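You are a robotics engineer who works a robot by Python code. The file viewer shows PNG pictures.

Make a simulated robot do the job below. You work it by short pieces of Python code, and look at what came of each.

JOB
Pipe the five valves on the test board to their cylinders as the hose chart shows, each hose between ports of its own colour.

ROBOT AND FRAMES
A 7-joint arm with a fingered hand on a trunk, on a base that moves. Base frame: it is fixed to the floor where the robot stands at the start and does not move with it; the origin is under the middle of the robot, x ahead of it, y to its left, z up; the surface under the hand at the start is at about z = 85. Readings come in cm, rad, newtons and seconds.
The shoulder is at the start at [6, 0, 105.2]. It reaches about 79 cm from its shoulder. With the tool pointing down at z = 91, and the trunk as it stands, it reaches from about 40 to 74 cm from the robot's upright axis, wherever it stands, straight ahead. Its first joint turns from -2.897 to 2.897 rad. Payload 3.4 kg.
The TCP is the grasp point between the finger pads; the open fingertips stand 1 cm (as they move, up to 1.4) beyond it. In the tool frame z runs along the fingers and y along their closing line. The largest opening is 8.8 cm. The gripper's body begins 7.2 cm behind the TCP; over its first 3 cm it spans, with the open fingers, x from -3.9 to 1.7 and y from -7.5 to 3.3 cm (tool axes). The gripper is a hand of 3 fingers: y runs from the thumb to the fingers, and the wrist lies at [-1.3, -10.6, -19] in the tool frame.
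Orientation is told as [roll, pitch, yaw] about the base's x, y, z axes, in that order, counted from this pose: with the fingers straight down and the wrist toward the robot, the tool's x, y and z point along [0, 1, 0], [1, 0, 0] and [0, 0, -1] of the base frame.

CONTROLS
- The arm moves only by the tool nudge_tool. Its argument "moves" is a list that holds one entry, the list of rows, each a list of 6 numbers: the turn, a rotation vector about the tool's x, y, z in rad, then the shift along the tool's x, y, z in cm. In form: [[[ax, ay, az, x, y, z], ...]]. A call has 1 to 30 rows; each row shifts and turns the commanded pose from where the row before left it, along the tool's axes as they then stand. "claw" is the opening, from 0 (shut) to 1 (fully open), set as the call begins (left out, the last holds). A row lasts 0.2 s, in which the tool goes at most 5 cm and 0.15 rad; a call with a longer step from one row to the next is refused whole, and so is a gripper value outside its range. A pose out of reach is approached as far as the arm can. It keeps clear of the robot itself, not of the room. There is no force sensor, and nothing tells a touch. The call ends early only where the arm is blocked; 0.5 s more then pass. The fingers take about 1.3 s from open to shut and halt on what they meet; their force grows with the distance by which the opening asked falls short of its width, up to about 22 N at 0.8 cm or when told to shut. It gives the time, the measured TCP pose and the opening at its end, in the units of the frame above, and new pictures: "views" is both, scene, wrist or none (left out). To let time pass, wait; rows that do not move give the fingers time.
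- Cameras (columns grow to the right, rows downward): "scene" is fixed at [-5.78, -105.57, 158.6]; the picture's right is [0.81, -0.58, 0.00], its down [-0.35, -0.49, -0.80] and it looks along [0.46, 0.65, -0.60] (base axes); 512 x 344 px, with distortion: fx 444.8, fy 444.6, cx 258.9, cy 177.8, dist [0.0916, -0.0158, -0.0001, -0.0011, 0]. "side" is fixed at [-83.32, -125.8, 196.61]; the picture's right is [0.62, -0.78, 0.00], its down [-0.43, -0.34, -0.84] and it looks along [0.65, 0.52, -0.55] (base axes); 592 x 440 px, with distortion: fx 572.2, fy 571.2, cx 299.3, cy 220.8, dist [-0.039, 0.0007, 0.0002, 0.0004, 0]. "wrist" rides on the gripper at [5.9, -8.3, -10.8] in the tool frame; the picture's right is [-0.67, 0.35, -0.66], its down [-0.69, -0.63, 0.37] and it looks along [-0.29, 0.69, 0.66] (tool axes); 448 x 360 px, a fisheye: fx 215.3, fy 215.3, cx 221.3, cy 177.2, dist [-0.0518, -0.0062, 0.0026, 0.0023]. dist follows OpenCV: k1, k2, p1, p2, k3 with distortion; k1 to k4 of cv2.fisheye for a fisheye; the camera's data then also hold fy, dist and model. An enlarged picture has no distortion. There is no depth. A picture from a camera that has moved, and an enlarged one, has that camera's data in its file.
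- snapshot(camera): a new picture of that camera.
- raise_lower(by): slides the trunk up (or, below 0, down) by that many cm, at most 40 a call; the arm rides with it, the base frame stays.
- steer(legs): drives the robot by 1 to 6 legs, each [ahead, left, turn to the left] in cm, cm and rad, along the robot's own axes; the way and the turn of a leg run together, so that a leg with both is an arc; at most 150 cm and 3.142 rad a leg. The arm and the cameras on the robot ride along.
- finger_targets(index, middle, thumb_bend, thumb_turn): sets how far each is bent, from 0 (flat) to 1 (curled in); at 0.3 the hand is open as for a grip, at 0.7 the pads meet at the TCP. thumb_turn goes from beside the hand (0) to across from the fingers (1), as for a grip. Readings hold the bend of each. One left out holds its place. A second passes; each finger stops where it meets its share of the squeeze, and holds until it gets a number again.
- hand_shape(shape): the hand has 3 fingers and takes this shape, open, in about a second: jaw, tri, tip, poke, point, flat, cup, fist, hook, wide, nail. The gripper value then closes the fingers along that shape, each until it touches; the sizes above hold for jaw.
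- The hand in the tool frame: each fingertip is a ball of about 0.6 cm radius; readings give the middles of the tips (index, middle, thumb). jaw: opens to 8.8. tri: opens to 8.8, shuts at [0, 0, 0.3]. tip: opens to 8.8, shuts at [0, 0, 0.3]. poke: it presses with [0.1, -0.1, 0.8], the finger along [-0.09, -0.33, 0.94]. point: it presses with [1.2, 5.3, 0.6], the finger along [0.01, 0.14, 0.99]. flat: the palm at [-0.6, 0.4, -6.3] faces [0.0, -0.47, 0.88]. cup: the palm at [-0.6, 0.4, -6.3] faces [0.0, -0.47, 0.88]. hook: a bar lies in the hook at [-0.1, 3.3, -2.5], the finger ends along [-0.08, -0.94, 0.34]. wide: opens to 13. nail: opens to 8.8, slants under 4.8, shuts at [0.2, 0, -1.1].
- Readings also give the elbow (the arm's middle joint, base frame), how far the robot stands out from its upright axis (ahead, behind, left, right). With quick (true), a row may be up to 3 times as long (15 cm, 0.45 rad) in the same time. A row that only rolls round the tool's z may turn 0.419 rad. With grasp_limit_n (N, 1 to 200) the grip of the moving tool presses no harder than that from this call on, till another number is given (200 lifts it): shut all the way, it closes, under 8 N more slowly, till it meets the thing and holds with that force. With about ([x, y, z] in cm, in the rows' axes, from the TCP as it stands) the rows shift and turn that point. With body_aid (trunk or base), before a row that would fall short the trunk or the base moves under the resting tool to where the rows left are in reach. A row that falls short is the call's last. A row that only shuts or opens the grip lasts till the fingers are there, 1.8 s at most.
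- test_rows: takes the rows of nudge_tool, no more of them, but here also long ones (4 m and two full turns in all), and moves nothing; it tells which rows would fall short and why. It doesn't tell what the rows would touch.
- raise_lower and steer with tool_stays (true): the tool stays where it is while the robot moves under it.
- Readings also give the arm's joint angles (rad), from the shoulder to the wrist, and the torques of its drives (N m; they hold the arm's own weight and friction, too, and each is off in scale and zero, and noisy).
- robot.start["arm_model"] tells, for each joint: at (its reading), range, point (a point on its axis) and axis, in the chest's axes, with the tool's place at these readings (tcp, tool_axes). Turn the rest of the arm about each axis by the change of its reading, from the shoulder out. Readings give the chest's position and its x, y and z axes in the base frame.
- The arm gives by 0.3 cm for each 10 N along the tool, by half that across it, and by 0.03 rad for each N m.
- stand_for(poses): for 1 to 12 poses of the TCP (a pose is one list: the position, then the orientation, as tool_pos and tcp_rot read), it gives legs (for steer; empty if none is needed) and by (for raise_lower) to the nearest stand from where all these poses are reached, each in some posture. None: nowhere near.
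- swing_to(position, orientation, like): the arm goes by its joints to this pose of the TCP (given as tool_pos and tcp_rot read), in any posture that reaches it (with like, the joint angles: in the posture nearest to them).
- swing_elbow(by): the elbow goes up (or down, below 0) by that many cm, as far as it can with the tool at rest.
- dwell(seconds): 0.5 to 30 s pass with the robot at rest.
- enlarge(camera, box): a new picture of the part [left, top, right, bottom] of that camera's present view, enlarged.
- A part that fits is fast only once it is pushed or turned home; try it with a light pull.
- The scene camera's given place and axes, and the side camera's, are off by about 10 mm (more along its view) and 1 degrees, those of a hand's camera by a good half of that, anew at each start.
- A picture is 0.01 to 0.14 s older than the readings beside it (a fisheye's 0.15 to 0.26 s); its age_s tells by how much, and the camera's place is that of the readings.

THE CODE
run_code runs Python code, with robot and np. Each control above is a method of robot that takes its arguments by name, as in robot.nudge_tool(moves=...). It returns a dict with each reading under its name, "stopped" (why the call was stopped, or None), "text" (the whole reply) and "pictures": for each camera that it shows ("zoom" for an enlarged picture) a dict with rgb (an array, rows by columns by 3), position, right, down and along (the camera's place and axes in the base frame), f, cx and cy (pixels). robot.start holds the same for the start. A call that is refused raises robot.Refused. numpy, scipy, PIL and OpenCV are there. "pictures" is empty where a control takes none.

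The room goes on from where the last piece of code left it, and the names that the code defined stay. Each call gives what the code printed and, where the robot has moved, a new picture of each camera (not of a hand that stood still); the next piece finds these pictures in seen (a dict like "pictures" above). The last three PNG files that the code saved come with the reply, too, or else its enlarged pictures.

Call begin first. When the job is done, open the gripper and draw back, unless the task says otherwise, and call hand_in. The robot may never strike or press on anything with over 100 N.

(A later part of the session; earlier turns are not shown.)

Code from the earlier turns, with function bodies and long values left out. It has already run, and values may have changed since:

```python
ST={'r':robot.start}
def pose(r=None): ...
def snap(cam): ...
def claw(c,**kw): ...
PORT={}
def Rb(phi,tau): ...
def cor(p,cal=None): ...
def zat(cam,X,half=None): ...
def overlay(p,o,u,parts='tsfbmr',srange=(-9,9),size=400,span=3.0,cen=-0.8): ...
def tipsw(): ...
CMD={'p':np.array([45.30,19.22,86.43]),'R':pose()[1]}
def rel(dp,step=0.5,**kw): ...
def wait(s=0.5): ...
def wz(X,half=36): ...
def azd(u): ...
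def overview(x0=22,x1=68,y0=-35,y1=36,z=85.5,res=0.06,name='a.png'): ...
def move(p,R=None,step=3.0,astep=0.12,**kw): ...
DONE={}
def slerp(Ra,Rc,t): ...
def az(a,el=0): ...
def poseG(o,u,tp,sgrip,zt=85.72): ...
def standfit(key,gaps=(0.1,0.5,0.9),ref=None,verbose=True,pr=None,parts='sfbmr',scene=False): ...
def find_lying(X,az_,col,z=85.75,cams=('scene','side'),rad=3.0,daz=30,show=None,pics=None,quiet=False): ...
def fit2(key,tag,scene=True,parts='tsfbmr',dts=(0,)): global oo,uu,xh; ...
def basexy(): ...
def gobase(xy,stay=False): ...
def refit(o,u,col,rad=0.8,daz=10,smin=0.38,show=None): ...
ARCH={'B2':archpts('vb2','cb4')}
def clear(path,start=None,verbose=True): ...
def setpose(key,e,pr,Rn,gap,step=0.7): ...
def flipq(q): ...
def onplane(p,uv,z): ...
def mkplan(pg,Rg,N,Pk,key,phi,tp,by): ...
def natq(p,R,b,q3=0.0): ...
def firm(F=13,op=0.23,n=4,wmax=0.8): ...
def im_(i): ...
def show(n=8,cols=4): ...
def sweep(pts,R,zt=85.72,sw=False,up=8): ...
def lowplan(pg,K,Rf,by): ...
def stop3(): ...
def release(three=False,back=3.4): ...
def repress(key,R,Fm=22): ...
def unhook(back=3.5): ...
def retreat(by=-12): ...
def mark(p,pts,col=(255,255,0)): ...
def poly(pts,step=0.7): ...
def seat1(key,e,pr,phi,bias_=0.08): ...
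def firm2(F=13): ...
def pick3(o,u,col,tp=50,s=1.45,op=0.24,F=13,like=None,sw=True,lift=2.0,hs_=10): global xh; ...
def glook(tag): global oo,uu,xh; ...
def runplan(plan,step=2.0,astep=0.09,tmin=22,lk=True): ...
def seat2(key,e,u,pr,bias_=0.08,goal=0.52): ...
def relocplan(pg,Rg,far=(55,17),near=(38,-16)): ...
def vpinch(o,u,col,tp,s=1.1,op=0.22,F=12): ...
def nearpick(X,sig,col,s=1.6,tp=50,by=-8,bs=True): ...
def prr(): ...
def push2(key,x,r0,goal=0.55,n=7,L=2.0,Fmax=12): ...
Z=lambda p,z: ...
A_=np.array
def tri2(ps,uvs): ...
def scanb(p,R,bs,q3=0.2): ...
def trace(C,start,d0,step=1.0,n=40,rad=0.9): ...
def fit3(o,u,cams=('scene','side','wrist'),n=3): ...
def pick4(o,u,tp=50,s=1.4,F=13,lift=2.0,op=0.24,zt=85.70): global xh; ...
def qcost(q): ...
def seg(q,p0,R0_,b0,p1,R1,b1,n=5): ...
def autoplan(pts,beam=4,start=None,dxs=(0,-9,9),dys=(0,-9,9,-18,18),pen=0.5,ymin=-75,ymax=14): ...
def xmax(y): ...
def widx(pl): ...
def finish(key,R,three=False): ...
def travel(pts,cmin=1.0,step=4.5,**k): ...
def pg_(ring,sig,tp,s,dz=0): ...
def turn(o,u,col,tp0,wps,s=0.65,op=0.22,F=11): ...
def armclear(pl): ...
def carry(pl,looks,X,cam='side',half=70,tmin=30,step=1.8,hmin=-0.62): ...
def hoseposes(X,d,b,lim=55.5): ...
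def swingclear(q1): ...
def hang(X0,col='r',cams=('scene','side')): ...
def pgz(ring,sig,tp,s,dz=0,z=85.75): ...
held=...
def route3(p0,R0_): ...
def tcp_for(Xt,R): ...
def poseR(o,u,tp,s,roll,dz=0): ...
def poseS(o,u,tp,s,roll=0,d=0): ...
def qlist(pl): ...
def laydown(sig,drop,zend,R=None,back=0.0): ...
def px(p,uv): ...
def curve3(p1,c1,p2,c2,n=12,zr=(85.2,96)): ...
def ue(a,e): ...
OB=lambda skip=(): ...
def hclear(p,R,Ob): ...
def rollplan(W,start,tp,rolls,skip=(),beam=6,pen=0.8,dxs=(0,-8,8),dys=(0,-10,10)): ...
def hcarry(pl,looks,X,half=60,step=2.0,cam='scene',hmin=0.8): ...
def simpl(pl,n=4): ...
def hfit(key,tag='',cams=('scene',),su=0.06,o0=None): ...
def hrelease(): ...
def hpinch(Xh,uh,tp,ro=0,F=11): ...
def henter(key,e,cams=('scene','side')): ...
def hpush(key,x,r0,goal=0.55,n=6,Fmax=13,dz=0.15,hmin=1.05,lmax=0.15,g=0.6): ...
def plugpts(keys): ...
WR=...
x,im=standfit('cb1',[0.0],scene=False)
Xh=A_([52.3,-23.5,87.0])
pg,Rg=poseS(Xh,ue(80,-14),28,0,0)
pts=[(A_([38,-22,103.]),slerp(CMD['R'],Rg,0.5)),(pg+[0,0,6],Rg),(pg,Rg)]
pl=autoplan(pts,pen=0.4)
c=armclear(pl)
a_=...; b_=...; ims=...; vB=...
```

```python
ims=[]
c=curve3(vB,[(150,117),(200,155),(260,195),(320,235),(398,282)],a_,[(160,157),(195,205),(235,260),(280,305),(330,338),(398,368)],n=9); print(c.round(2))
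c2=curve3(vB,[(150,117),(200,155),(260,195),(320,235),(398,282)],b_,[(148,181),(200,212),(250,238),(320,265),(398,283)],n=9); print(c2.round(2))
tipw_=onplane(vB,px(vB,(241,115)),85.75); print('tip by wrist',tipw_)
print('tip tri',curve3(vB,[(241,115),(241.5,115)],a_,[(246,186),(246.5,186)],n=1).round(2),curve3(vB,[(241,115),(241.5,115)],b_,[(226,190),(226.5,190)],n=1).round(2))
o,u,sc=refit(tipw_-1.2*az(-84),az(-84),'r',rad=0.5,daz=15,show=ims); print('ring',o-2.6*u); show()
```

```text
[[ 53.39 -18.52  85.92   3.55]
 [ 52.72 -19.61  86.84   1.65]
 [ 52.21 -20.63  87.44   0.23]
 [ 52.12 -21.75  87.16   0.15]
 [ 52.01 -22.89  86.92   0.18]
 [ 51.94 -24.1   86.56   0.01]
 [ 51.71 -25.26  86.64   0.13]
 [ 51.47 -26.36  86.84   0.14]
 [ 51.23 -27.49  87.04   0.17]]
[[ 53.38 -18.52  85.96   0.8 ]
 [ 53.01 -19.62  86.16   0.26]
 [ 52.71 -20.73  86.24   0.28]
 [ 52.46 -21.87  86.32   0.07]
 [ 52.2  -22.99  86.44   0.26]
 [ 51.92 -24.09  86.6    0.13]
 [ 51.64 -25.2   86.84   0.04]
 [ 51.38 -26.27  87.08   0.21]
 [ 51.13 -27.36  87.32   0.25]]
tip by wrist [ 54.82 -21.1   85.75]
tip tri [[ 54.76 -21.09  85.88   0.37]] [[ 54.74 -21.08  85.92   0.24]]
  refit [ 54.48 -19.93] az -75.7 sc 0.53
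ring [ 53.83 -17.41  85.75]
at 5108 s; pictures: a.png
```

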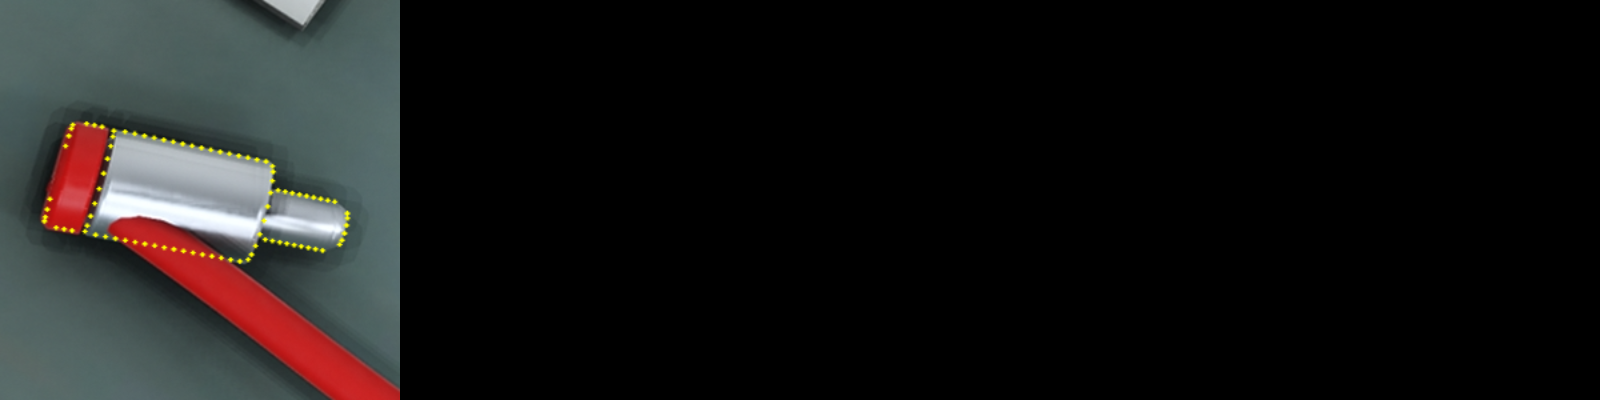

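```python
ims=[]; claw(0.15)
hpinch(A_([52.47,-22.2,86.2]),ue(77,-7),28)
if held()>1.2:
    pts=[poseS(A_(X),ue(a,e_),28,0,0) for X,a,e_ in (([52,-22.5,92],79,-10),([49,-23,99],90,-8),([41.5,-24,99],108,-10),([38.5,-23.5,91.2],114,-10))]
    clear(pts); pl=autoplan(pts,pen=0.5); qlist(pl)
    if armclear(pl)>2:
        idx=[i for i,s_ in enumerate(pl) if s_[0] is not None]; hcarry(pl,idx[1:],[45,-32,92],half=55,step=1.8,hmin=1.05)
show()
```

```text
[[53.86, -22.55, 86.01], [51.3, -21.96, 86.15]]
held 1.28 [[0.21, 0.54, 0.42], [-0.74, -0.34, -4.6], [-0.04, -0.74, 0.43]]
clear [(0, -1.0, 'tips', 'R5'), (1, 3.7, 'tips', 'R5'), (2, 9.7, 'tips', 'B3'), (3, 6.4, 'tips', 'B3')]
plan cost 0.0 q [ 0.68  0.84  0.08  1.41 -2.33 -0.97  1.69] [0, 1, 2, 3]
[-13.  -6.] [ 52. -23.  92.] [ 0.38  0.97 -0.05  1.13 -2.3  -0.59  2.41] 0.0 0.0
[-13.  -6.] [ 49. -23.  99.] [ 0.47  0.85 -0.03  1.12 -2.34 -0.86  2.31] 0.0 0.0
[-13.  -6.] [ 42. -24.  99.] [ 0.62  0.74  0.04  1.29 -2.36 -1.05  1.94] 0.0 0.0
[-13.  -6.] [ 39. -24.  91.] [ 0.68  0.84  0.08  1.41 -2.33 -0.97  1.69] 0.0 0.0
forearm clear (9.3, 0)
1 held 1.28 [0.464, 0.855, -0.04, 1.115, -2.334, -0.866, 2.32]
2 held 1.28 [0.595, 0.749, 0.002, 1.29, -2.335, -1.058, 1.93]
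3 held 1.28 [0.661, 0.841, 0.058, 1.41, -2.311, -0.981, 1.681]
at 5124 s; pictures: scene, wrist, side, a.png
```

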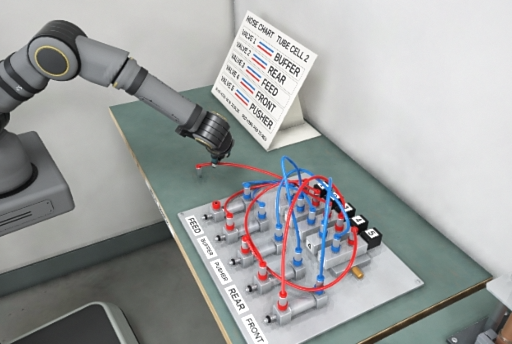

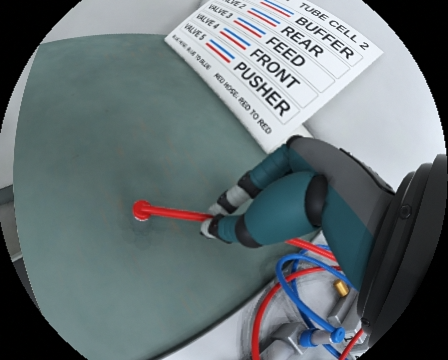

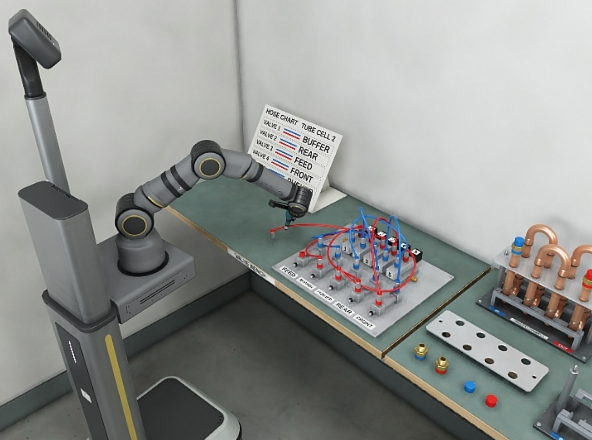

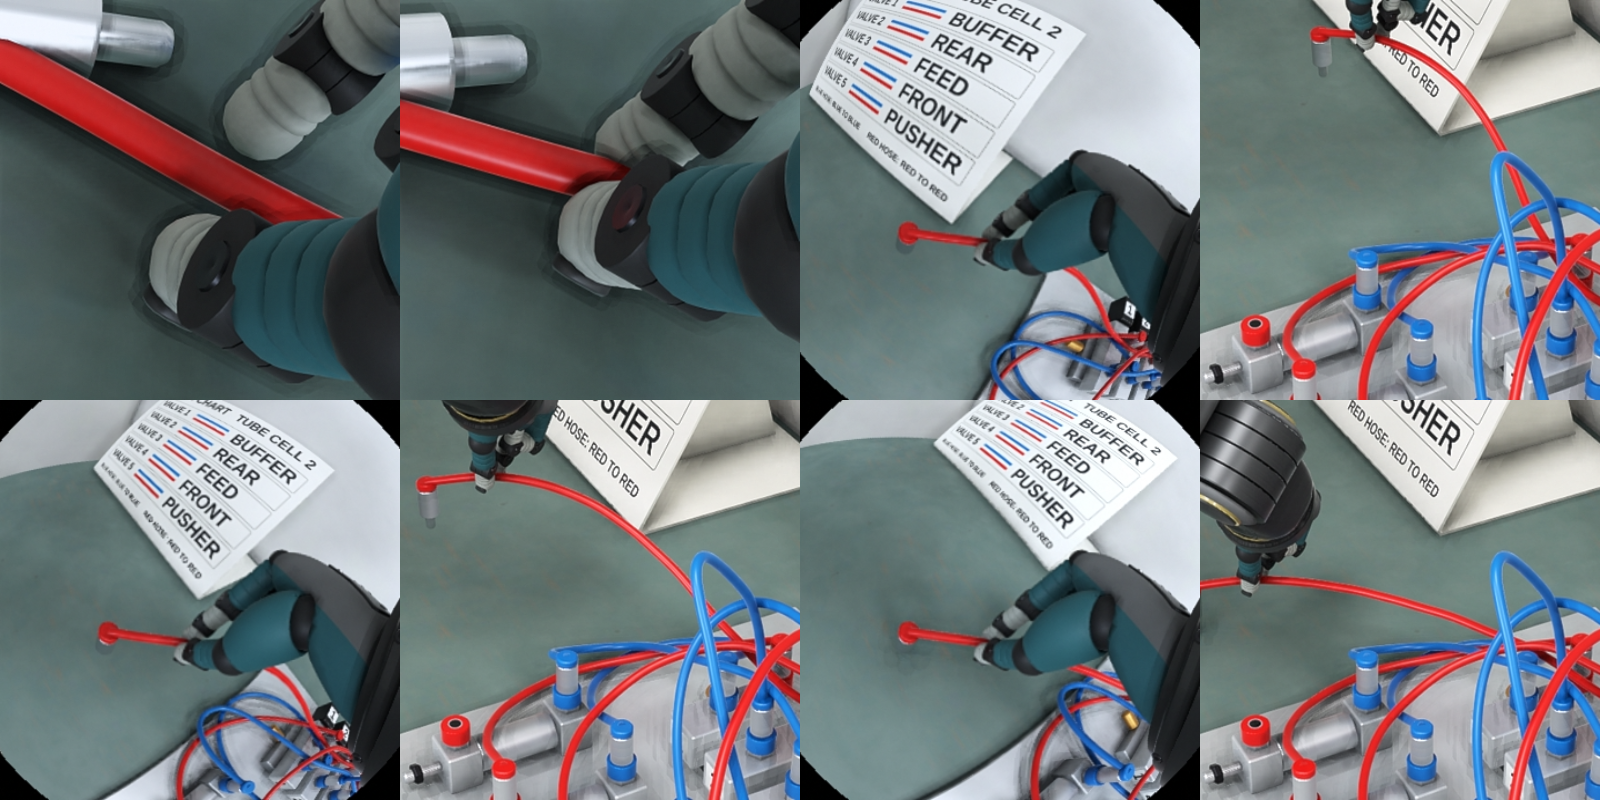

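```python
ims=[]
laydown(42,1.4,3.1); wait(); ims.append(snap('wrist')['rgb']); print(tipsw()[[0,2]],held())
claw(0.2); wait(); ims.append(snap('wrist')['rgb']); rel([0,0,7],step=1.5); wait(); ims.append(snap('wrist')['rgb']); ims.append(zat('scene',A_([40,-27,88.]),45))
o,u=find_lying(A_([35.2,-19.5,85.75]),45,'r',rad=4,daz=50,show=ims); rg=o-2.6*u; print(rg); show()
```

```text
[[ 36.27 -25.43  86.67]
 [ 35.12 -26.    86.63]] 1.28
plug [ 34.79 -20.78  85.75] az 40.9 scores 4.1 0.41
[ 32.82 -22.48  85.75]
at 5137 s; pictures: scene, wrist, side, a.png
```

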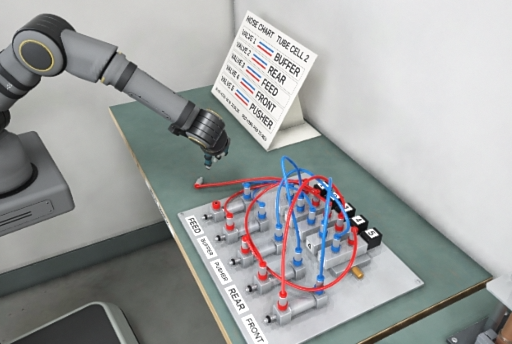

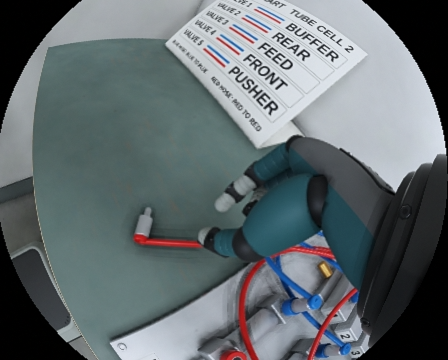

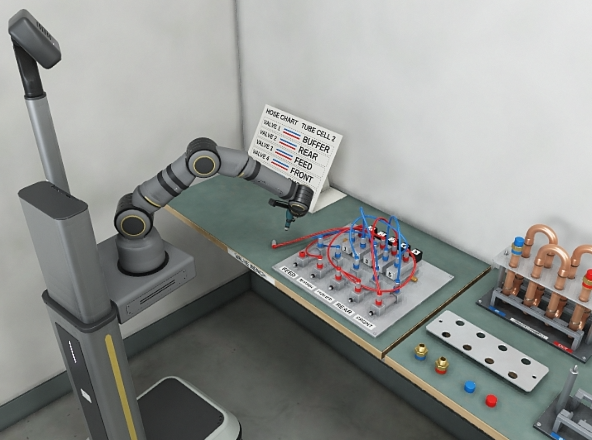

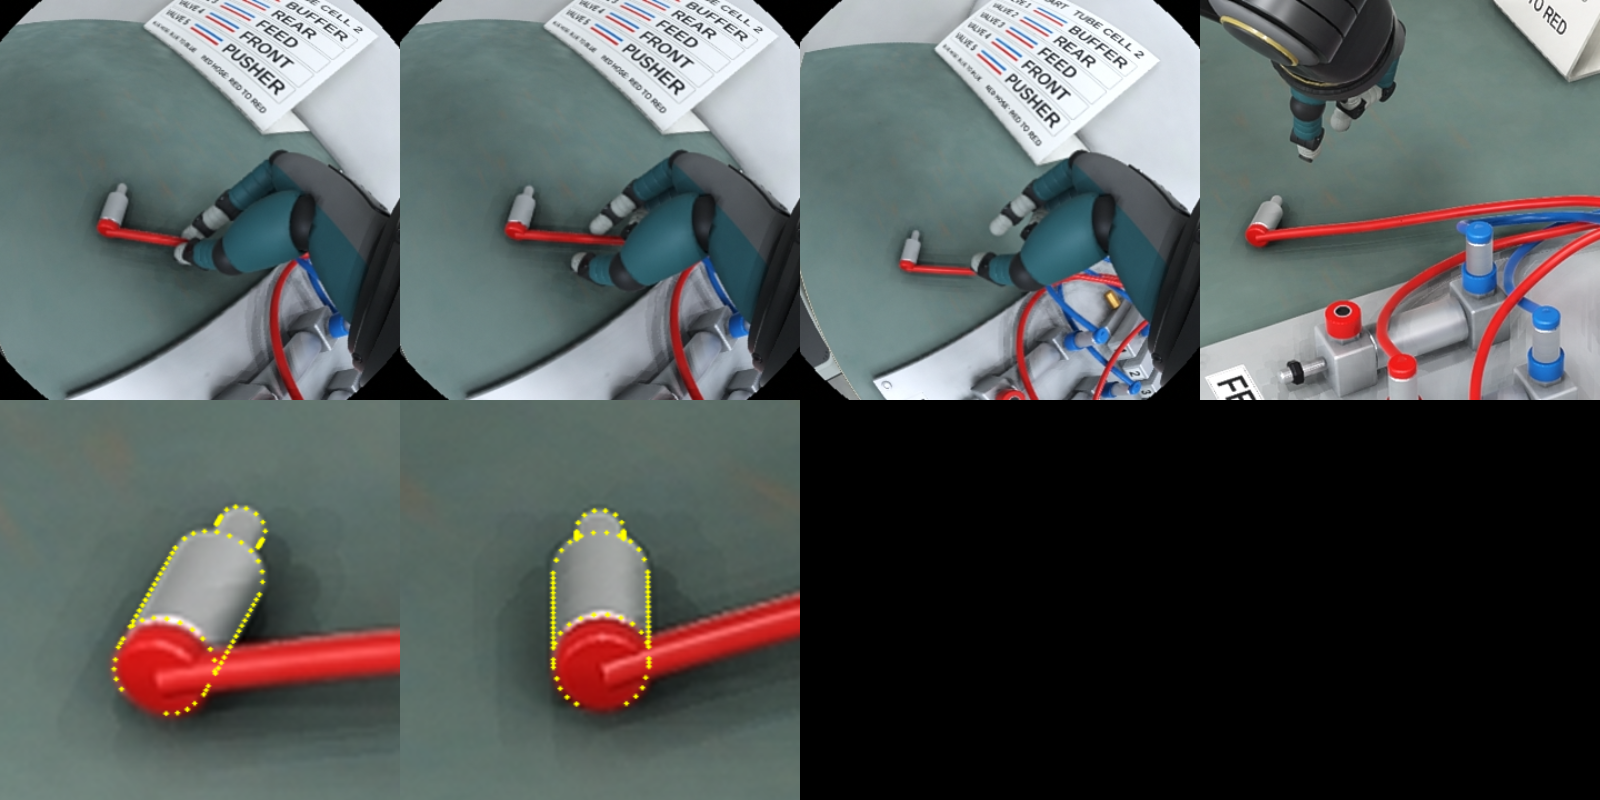

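```python
ims=[]; ARCH.pop('R5',None)
pg,Rg=poseG(o,u,10,0.9); travel([(A_([34,-22,97.]),slerp(CMD['R'],Rg,0.5))],pen=0.6)
res_=turn(o,u,'r',10,[(rg[:2]+[0,0.1],66,10,0.8)],s=0.9); print(res_); ims.append(snap('wrist')['rgb']); show()
```

```text
plan cost 0.3 q [ 0.61  0.3   0.05  2.05 -2.11 -0.45  1.99] [0]
plan cost 3.0 q [ 0.49  0.58 -0.29  1.77 -2.17 -0.24  2.47] [(-12.9, 12.1), 1]
base [-13.12, 12.19, -0.015] None
  refit [ 34.63 -21.03] az 41.6 sc 0.58
  touch [(0.06, -0.2), (-0.02, 2.5)] tips [85.73 85.82]
  w 0.86 2.1500000000000004
plan cost 2.0 q [ 0.59  1.1  -0.23  1.14 -2.04 -0.55  2.1 ] [(-22.1, 14.0), 1, 2]
base [-22.17, 13.74, -0.013] None
  refit [ 34.31 -20.08] az 66.3 sc 0.62
(array([ 34.31, -20.08,  85.75]), array([0.4 , 0.92, 0.  ]))
at 5163 s; pictures: scene, wrist, side, a.png
```

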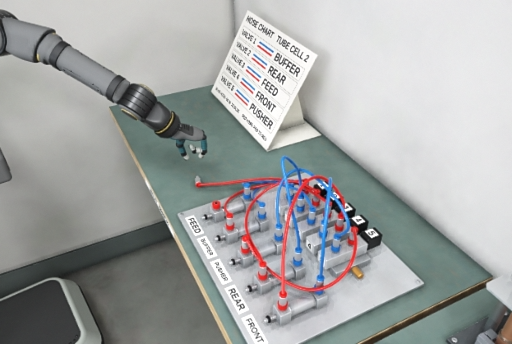

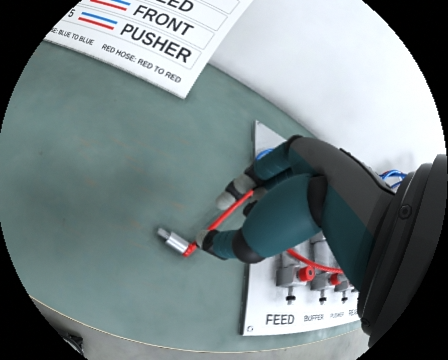

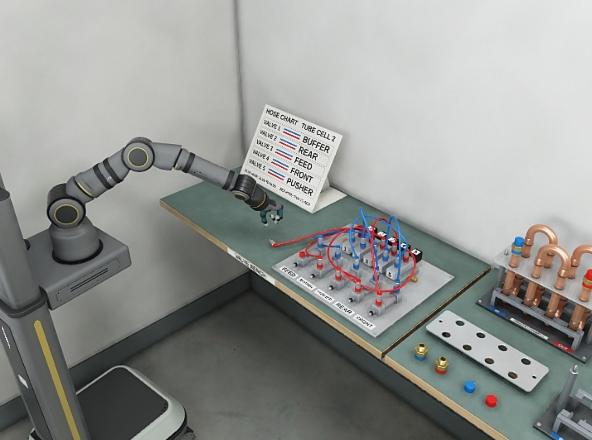

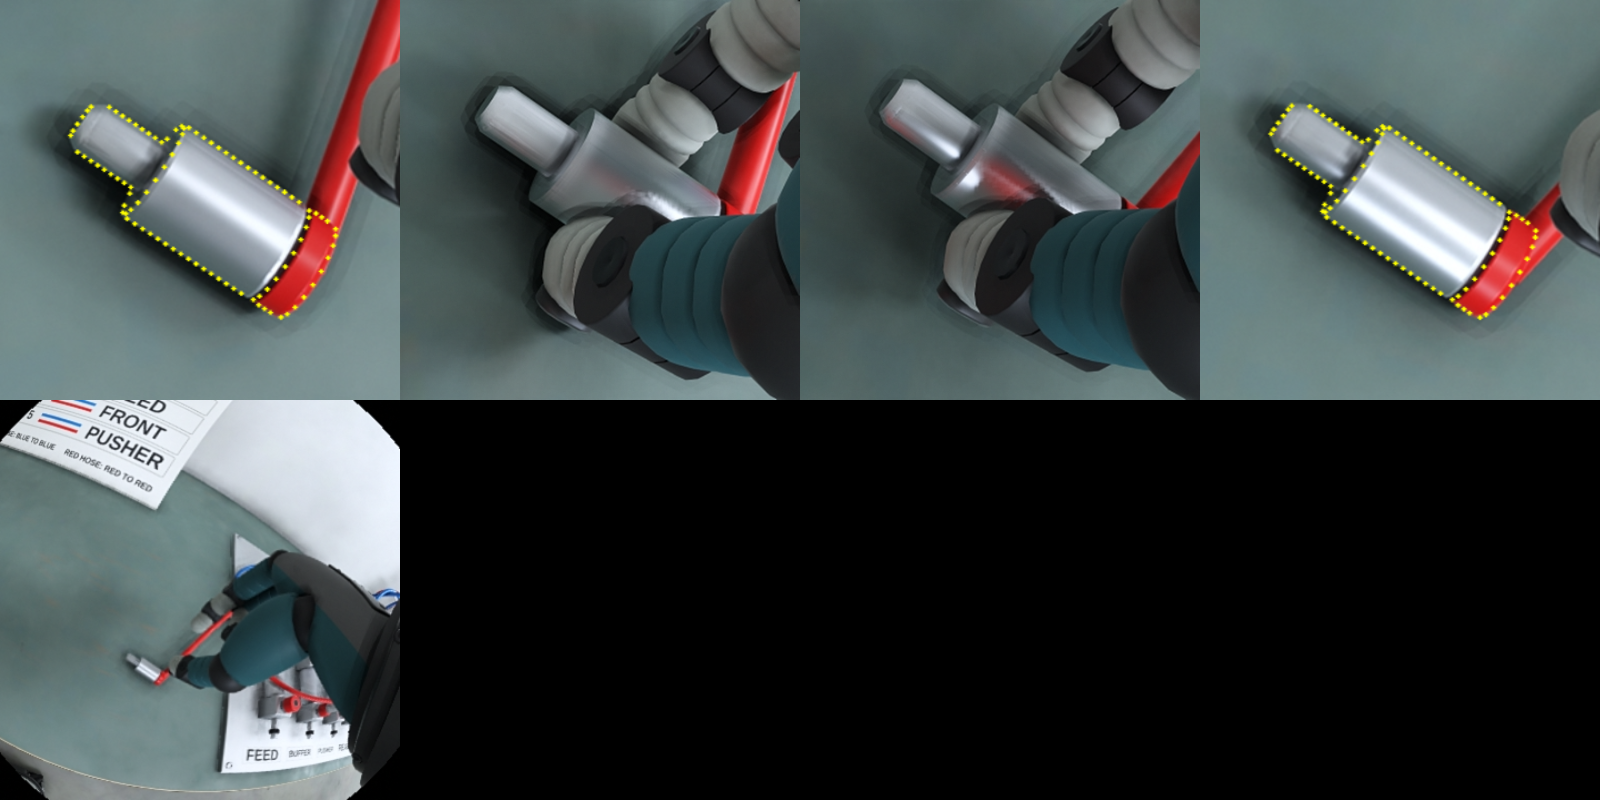

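```python
import inspect
print(DONE, res_)
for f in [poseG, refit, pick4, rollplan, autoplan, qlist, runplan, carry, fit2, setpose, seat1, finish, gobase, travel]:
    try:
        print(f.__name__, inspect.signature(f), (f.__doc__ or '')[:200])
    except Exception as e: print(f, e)
print(pose(), basexy())
```

```text
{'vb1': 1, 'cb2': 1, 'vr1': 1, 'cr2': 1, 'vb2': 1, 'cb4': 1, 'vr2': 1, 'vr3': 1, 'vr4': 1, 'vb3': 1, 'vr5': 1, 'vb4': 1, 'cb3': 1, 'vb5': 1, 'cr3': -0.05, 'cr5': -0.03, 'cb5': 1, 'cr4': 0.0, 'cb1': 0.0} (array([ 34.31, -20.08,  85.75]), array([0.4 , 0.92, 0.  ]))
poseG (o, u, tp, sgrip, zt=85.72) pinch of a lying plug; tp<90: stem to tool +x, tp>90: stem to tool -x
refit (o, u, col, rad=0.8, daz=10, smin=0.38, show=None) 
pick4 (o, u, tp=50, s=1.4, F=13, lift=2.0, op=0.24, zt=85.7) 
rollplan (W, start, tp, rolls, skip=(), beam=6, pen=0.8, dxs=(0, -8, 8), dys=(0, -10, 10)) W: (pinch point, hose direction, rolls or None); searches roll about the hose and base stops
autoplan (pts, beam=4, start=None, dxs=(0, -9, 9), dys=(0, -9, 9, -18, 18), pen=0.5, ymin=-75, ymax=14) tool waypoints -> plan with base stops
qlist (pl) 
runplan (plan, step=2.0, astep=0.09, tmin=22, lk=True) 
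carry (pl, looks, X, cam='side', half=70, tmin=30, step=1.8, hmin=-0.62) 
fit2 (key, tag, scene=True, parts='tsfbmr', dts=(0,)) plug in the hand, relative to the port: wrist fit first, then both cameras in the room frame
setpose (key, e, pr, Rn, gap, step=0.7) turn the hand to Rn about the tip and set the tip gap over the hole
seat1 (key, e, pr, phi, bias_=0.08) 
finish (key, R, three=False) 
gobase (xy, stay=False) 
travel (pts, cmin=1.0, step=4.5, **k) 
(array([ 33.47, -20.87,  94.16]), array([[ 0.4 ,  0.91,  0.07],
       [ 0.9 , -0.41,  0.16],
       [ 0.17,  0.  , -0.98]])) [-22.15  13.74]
at 5163 s; pictures: none, as the robot has not moved
```

```python
o,u=res_; pg,Rg=poseG(o,u,50,1.3,85.70); print(pg,Rg)
pts=[(CMD['p']*0.5+0.5*(pg+[0,0,8]),slerp(CMD['R'],Rg,0.5)),(pg+[0,0,6],Rg),(pg+[0,0,0],Rg)]
pl=autoplan(pts,dxs=(0,-8,8),dys=(0,-12,-24,-36,-48))
qlist(pl)
Ob=OB(())
for p_,R_ in pts: print(hclear(p_,R_,Ob))
```

```text
[ 33.73 -21.53  85.85] [[ 0.26  0.92  0.31]
 [ 0.59 -0.4   0.7 ]
 [ 0.77  0.   -0.64]]
plan cost 0.5 q [ 0.92  1.    0.02  1.63 -1.64 -0.96  1.71] [0, (-14.2, 1.7), 2, 3]
[-22.  14.] [ 34. -21.  94.] [ 0.75  1.09 -0.19  0.95 -2.02 -0.93  2.29] 0.0 0.0
[-14.   2.] [ 34. -21.  94.] [ 0.75  0.57 -0.05  1.87 -1.77 -0.68  1.82] 0.0 0.0
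[-14.   2.] [ 34. -22.  92.] [ 0.9   0.82  0.    1.71 -1.69 -0.98  1.83] 0.0 0.0
[-14.   2.] [ 34. -22.  86.] [ 0.92  1.    0.02  1.63 -1.64 -0.96  1.71] 0.0 0.0
9.060041119101442
6.117057354884392
3.7576459565301663
at 5163 s; pictures: none, as the robot has not moved
```

```python
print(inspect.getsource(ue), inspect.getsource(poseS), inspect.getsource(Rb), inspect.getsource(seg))
print(azd(u))
try: print(WR)
except Exception as e: print(e)
```

```text
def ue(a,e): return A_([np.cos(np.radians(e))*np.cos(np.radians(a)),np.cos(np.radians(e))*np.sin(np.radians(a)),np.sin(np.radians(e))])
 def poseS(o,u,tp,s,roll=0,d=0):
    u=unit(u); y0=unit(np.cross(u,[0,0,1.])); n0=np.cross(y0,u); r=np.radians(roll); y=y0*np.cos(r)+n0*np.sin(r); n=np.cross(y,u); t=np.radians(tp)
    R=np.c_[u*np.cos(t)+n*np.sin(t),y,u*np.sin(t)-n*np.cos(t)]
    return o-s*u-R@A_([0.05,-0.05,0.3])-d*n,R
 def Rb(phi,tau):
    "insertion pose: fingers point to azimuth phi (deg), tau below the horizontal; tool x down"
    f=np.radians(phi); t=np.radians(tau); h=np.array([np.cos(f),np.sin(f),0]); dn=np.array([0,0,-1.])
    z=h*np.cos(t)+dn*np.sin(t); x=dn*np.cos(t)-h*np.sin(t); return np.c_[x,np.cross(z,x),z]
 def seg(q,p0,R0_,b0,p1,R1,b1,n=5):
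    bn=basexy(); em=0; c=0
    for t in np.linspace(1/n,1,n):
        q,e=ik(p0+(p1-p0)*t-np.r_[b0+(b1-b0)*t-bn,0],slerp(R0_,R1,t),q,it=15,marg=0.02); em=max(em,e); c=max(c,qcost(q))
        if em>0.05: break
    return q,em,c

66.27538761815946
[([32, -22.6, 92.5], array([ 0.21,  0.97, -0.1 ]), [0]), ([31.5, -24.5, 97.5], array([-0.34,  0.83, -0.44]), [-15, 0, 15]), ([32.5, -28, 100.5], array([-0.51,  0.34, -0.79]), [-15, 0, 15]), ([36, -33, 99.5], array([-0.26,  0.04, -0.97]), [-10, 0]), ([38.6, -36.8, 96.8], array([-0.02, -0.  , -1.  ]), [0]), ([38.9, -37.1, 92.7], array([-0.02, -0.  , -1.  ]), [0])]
at 5163 s; pictures: none, as the robot has not moved
```

```python
o,u=res_; pg,Rg=poseG(o,u,50,1.3,85.70)
pc=PORT['cr1']; print(pc)
WR=[([33.4,-21.8,92.5],ue(74,-6),[0]),([31.5,-25,97.5],ue(110,-26),[-15,0,15]),([30,-29,99.5],ue(146,-52),[-15,0,15]),([30,-33,98.5],ue(174,-75),[-10,0]),([30.7,-35.7,96.8],ue(185,-89),[0]),([30.95,-35.98,92.7],ue(185,-89),[0])]
for b in [(-14.2,1.7),(-16,-10),(-22,-24),(-30,-34)]:
    q0=np.array(ST['r']['joint angles'])
    q1,e1,c1=seg(q0,CMD['p'],CMD['R'],basexy(),pg+[0,0,6],Rg,A_(b,float),8)
    q2,e2,c2=seg(q1,pg+[0,0,6],Rg,A_(b,float),pg+[0,0,2],Rg,A_(b,float),3)
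    print(b,q2.round(2),e1,e2,c1,c2)
    if max(e1,e2)<0.01:
        pl2=rollplan(WR,(pg+[0,0,2],Rg,q2,A_(b,float)),50,[0],dxs=(0,-8,8),dys=(0,-10,-20))
        if pl2: print([s[1] if s[0] is None else i for i,s in enumerate(pl2)])
```

```text
[ 30.95 -35.98  90.46]
(-14.2, 1.7) [ 0.93  0.94  0.03  1.66 -1.67 -0.96  1.75] 3.823995612848296e-05 4.773552220760185e-06 0.018877769351984056 0.00031769761104014814
cost 3.2 [(0, 5.2), (0, 9.1), (0, 9.4), (-10, 6.8), (0, 4.7), (0, 0.7)]
[0, 1, 2, (-6.2, -8.3), 4, 5, 6]
(-16, -10) [ 0.8   0.8   0.15  1.99 -1.33 -0.8   1.47] 6.213547549639218e-05 5.4728286991353935e-06 0.01754548024698404 0.00724323658735591
cost 2.4 [(0, 5.2), (0, 9.1), (0, 9.4), (-10, 6.8), (0, 4.7), (0, 0.7)]
[0, 1, 2, 3, 4, 5]
(-22, -24) [ 0.44  0.81  0.24  2.02 -0.77 -0.67  1.22] 2.6070981416933824e-06 9.231270873577002e-06 0.15535365734113982 0.02153546502539945
cost 2.7 [(0, 5.2), (15, 9.3), (0, 9.4), (-10, 6.8), (0, 4.7), (0, 0.7)]
[0, 1, 2, 3, 4, 5]
(-30, -34) [ 0.04  0.93  0.14  1.68 -0.52 -0.5   1.28] 3.76538891811401e-05 7.94429329882351e-06 1.1962094347626453 0.16846918961896237
cost 3.4 [(0, 5.2), (15, 9.3), (0, 9.4), (-10, 6.8), (0, 4.7), (0, 0.7)]
[(-22.0, -34.0), 1, 2, 3, 4, 5, 6]
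at 5163 s; pictures: none, as the robot has not moved
```

```python
o,u=res_; pg,Rg=poseG(o,u,50,1.3,85.70); claw(0.24)
pl=[(CMD['p']*0.5+0.5*(pg+[0,0,8]),slerp(CMD['R'],Rg,0.5)),(None,(-16,-10)),(pg+[0,0,5],Rg)]
qlist(pl)
print(runplan(pl,step=2.5,lk=False)); wait()
print(np.round(ST['r']['joint angles'],2),basexy())
ims=[]
o,u,sc=refit(o,u,'r',rad=0.6,daz=8,show=ims)
ims.append(zat('scene',o,50)); show()
```

```text
[-22.  14.] [ 34. -21.  94.] [ 0.75  1.09 -0.19  0.95 -2.02 -0.93  2.29] 0.0 0.0
[-16. -10.] [ 34. -21.  94.] [ 0.62  0.42  0.12  2.13 -1.42 -0.45  1.62] 0.0 0.2
[-16. -10.] [ 34. -22.  91.] [ 0.76  0.7   0.11  2.03 -1.36 -0.81  1.56] 0.0 0.0
base [-15.57, -9.89, -0.011] None
True
[ 0.76  0.7   0.12  2.03 -1.35 -0.81  1.56] [-15.57  -9.88]
  refit [ 34.38 -20.15] az 61.1 sc 0.19
at 5171 s; pictures: scene, wrist, side, a.png
```

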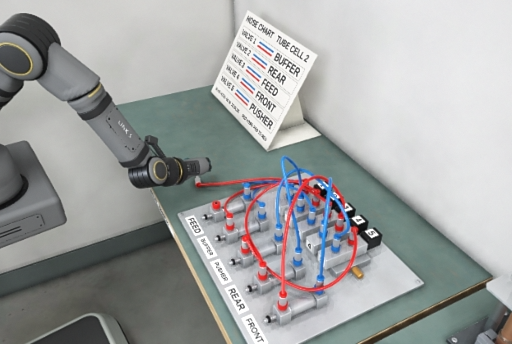

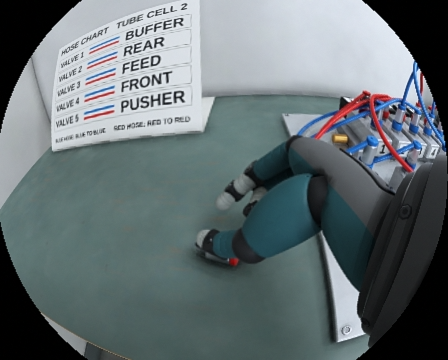

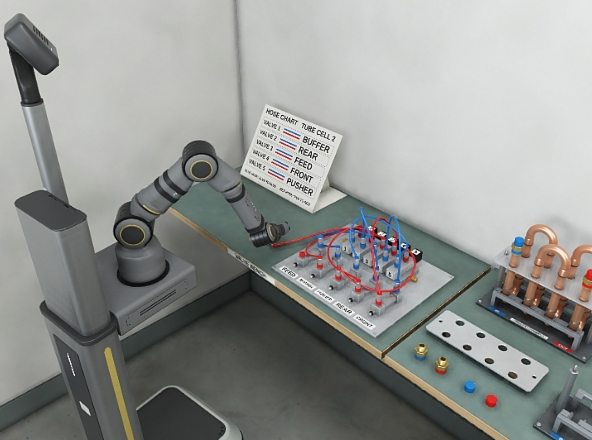

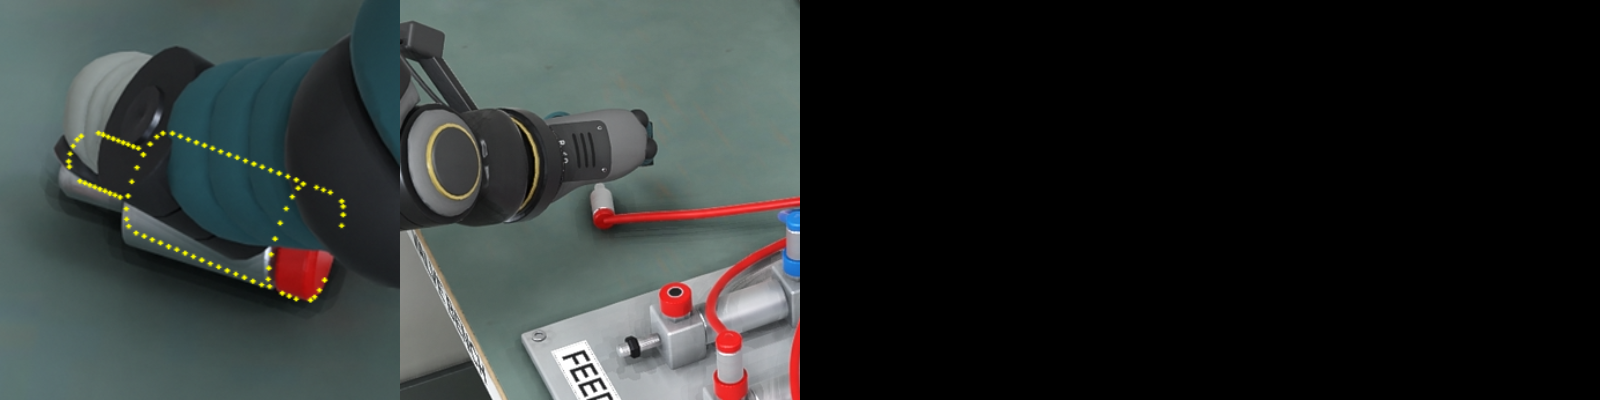

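```python
o,u=res_
move(pg+[0,0,2.0],Rg,step=1.0); wait()
ims=[]
o,u,sc=refit(o,u,'r',rad=0.6,daz=8,show=ims)
ims.append(zat('scene',o,30)); ims.append(zat('side',o,30)); show(); print(o,azd(u))
```

```text
refit [ 34.05 -20.39] az 66.6 sc 0.30
[ 34.31 -20.08  85.75] 66.27538761815946
at 5173 s; pictures: scene, wrist, side, a.png
```

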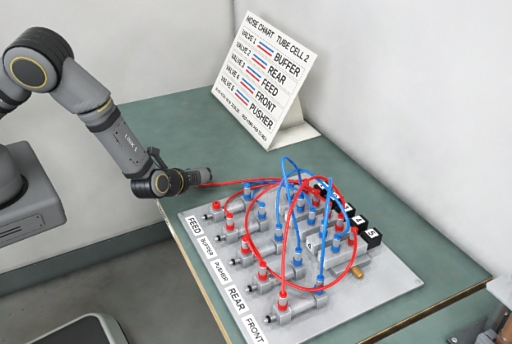

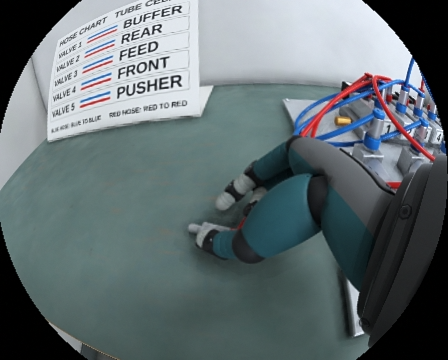

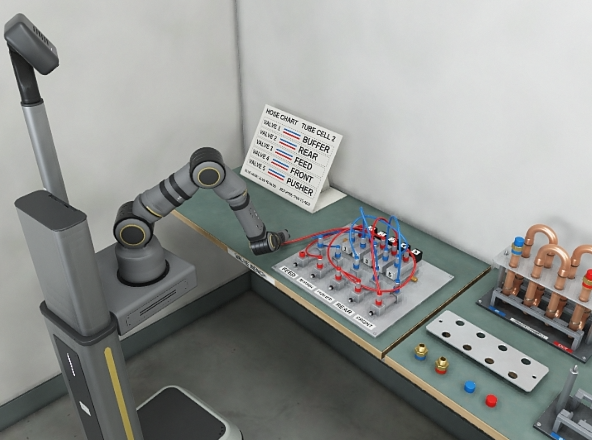

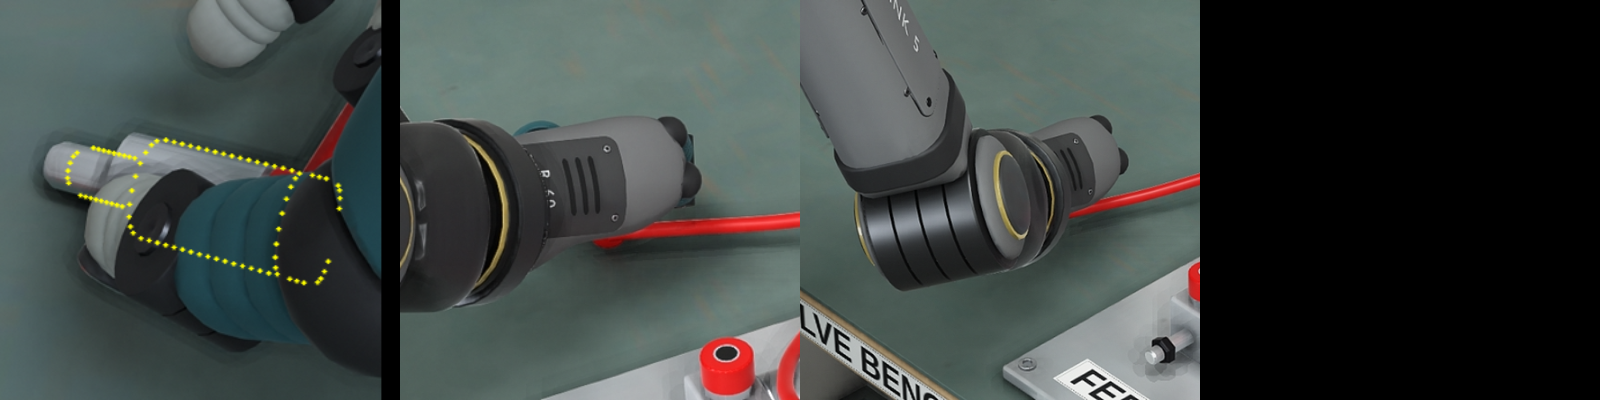

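```python
o,u=res_
z=wz(o-u*0.8); ims=[overlay(z,o,u,size=400)]; show()
```

```text
at 5173 s; pictures: a.png
```

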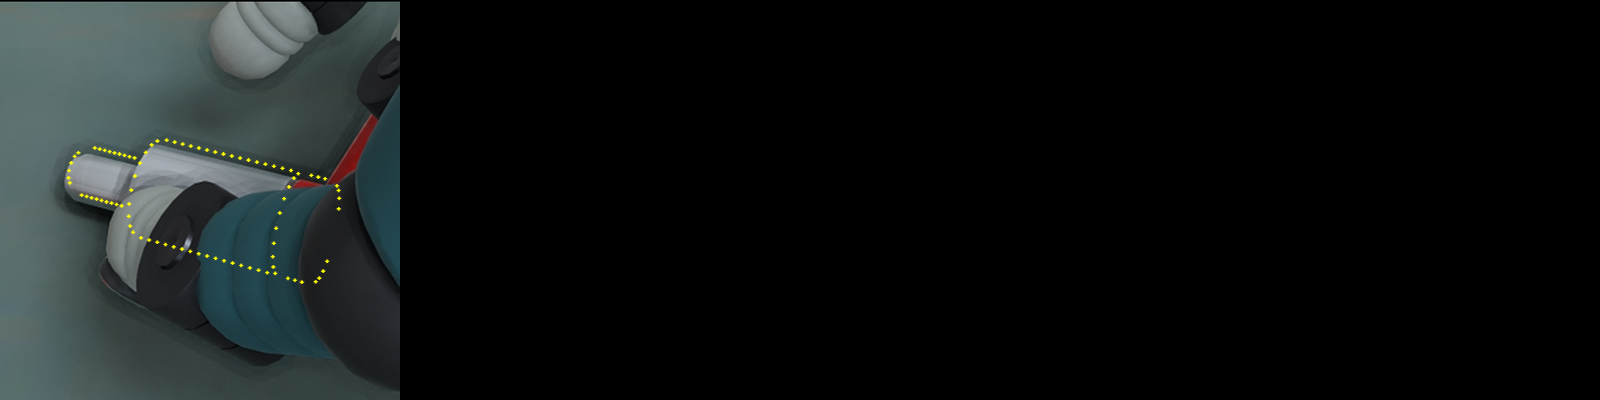

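```python
o=res_[0]-0.13*Rg[:,1]*[1,1,0]; u=res_[1]; ims=[overlay(z,o,u,size=400)]
print(pick4(o,u,tp=50,s=1.3,F=14,lift=2.0))
ims.append(zat('scene',o,30)); ims.append(zat('side',o,30)); show()
```

```text
touch [(-0.1, 2.4), (-0.18, 3.4)] tips [85.85 85.92]
  light 0.65 firm 0.69 [[0.01, 0.91, 0.38], [0.1, -1.3, 0.36]]
lift h,s [-0.16  1.65] tau,psi [51. -1.] sc 0.45 w 0.69
True
at 5185 s; pictures: scene, wrist, side, a.png
```

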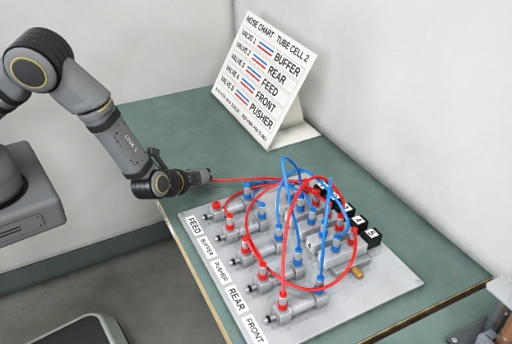

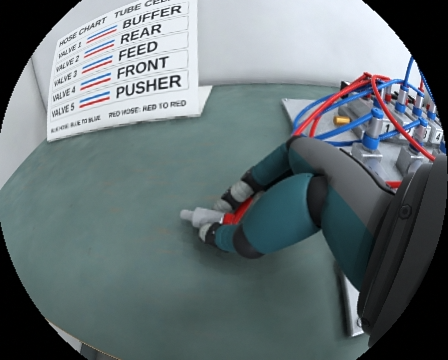

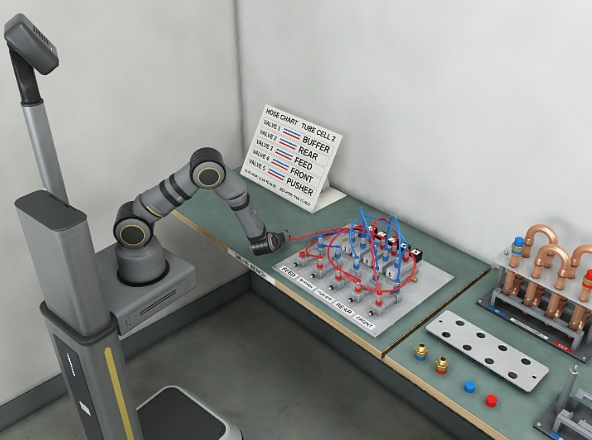

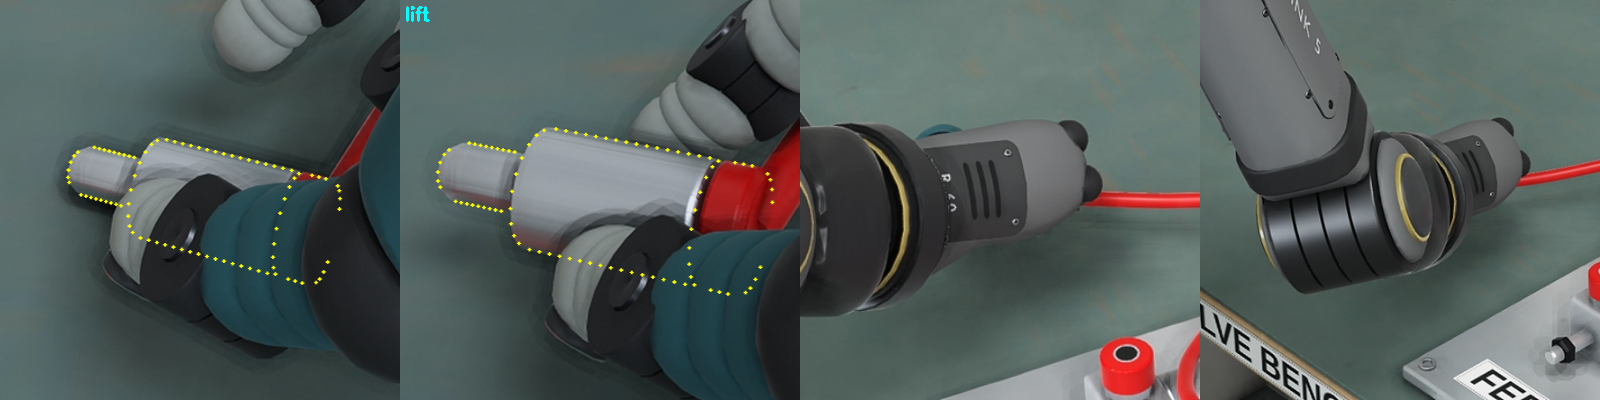

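```python
pl=rollplan(WR,(CMD['p'],CMD['R'],A_(ST['r']['joint angles']),basexy()),50,[0],dxs=(0,-8,8),dys=(0,-10,-20))
qlist(pl); ims=[]
print(carry(pl[:3],[0,1,2],[33,-28,95],cam='scene',step=1.5,tmin=36)); show()
```

```text
cost 2.4 [(0, 5.1), (0, 9.1), (0, 9.4), (-10, 6.8), (0, 4.7), (0, 0.7)]
[-16. -10.] [ 33. -22.  93.] [ 0.71  0.63  0.07  1.97 -1.59 -0.8   1.69] 0.0 0.0
[-16. -10.] [ 32. -25.  98.] [ 0.62  0.59 -0.04  1.64 -2.23 -1.08  1.74] 0.0 0.0
[-16. -10.] [ 30. -29. 100.] [ 0.68  0.53  0.    1.58 -2.43 -1.17  1.13] 0.0 0.0
[-16. -10.] [ 30. -33.  99.] [ 0.84  0.52  0.08  1.67 -2.34 -1.09  0.47] 0.0 0.0
[-16. -10.] [ 31. -36.  97.] [ 0.98  0.78  0.14  1.4  -2.36 -1.35  0.04] 0.0 0.0
[-16. -10.] [ 31. -36.  93.] [ 0.97  0.88  0.14  1.38 -2.36 -1.3  -0.01] 0.0 0.0
w0 h,s [-0.14  1.7 ] tau,psi [51.  1.] sc 0.48 w 0.78
w1 h,s [-0.14  1.67] tau,psi [52.  0.] sc 0.42 w 0.69
w2 h,s [-0.09  1.66] tau,psi [53. -0.] sc 0.43 w 0.7
True
at 5192 s; pictures: scene, wrist, side, a.png
```

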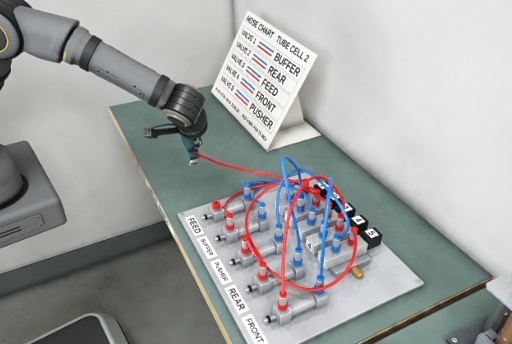

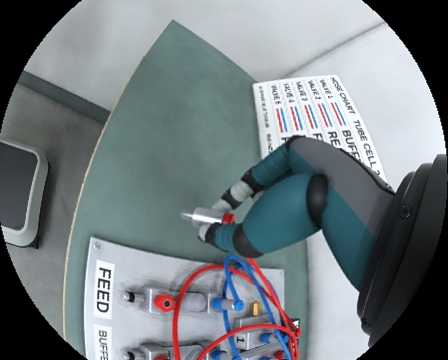

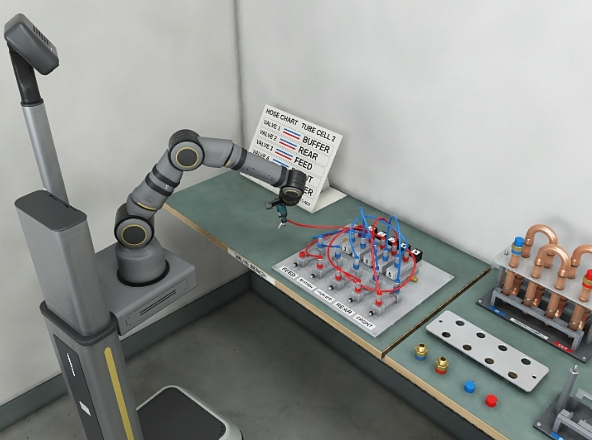

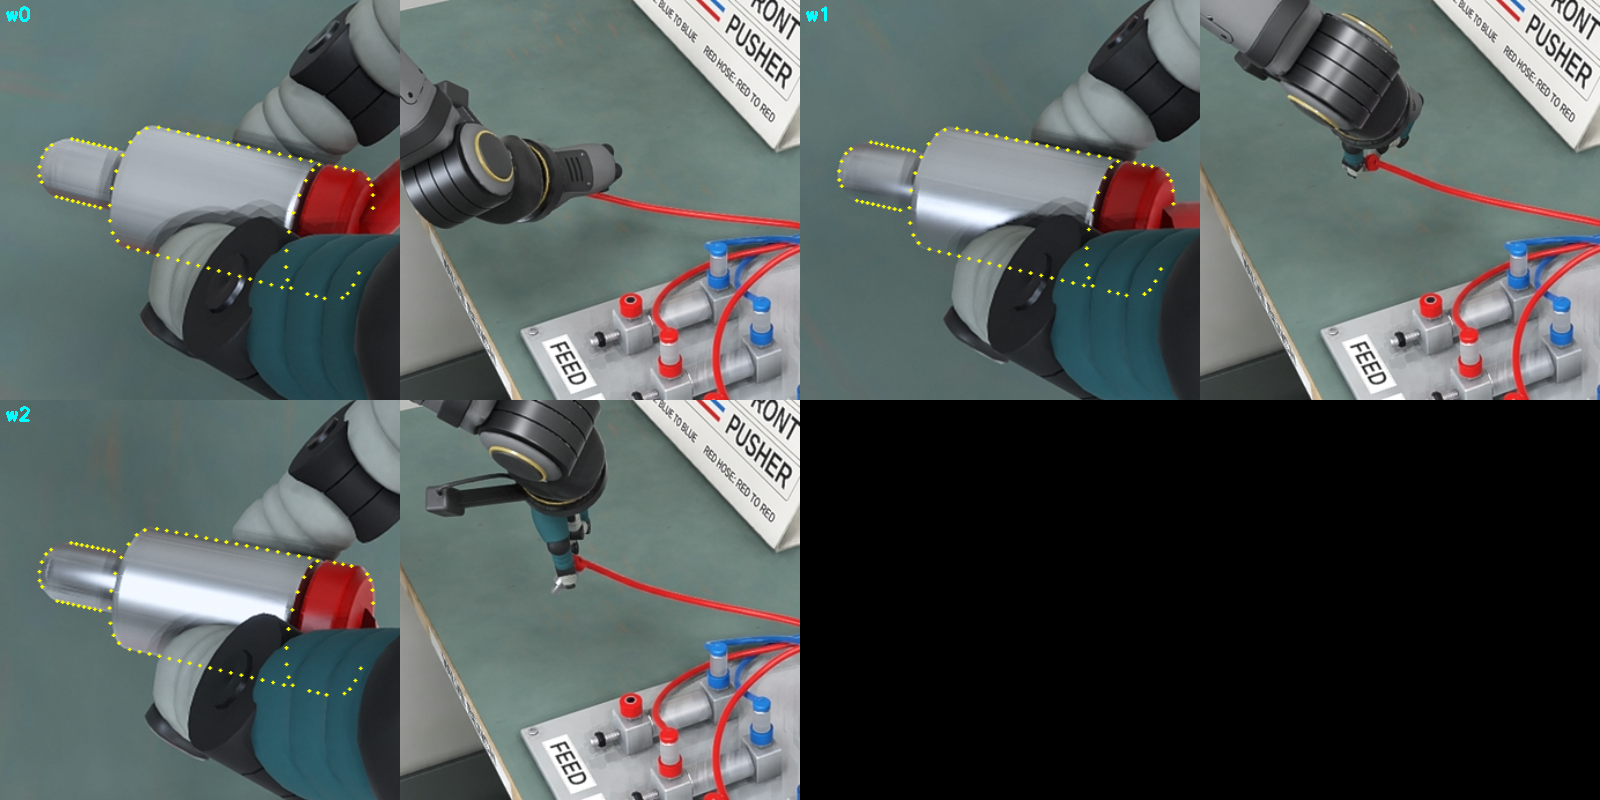

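```python
ims=[]
okk=carry(pl[3:5],[0,1],[31,-35,94],cam='scene',step=1.5,tmin=36); print(okk)
if okk: e,u,pr=fit2('cr1','over',scene=False)
show()
```

```text
w0 h,s [-0.06  1.66] tau,psi [53. -0.] sc 0.41 w 0.7
w1 h,s [-0.09  1.67] tau,psi [53. -1.] sc 0.43 w 0.7
True
  over h,s [-0.08  1.66] tau 53 sc 0.43 0.00 wrist tip [-0.04  0.22  3.75] both [-0.04  0.22  3.75] axis [ 0.05 -0.01 -1.  ] n 1
at 5196 s; pictures: scene, wrist, side, a.png
```

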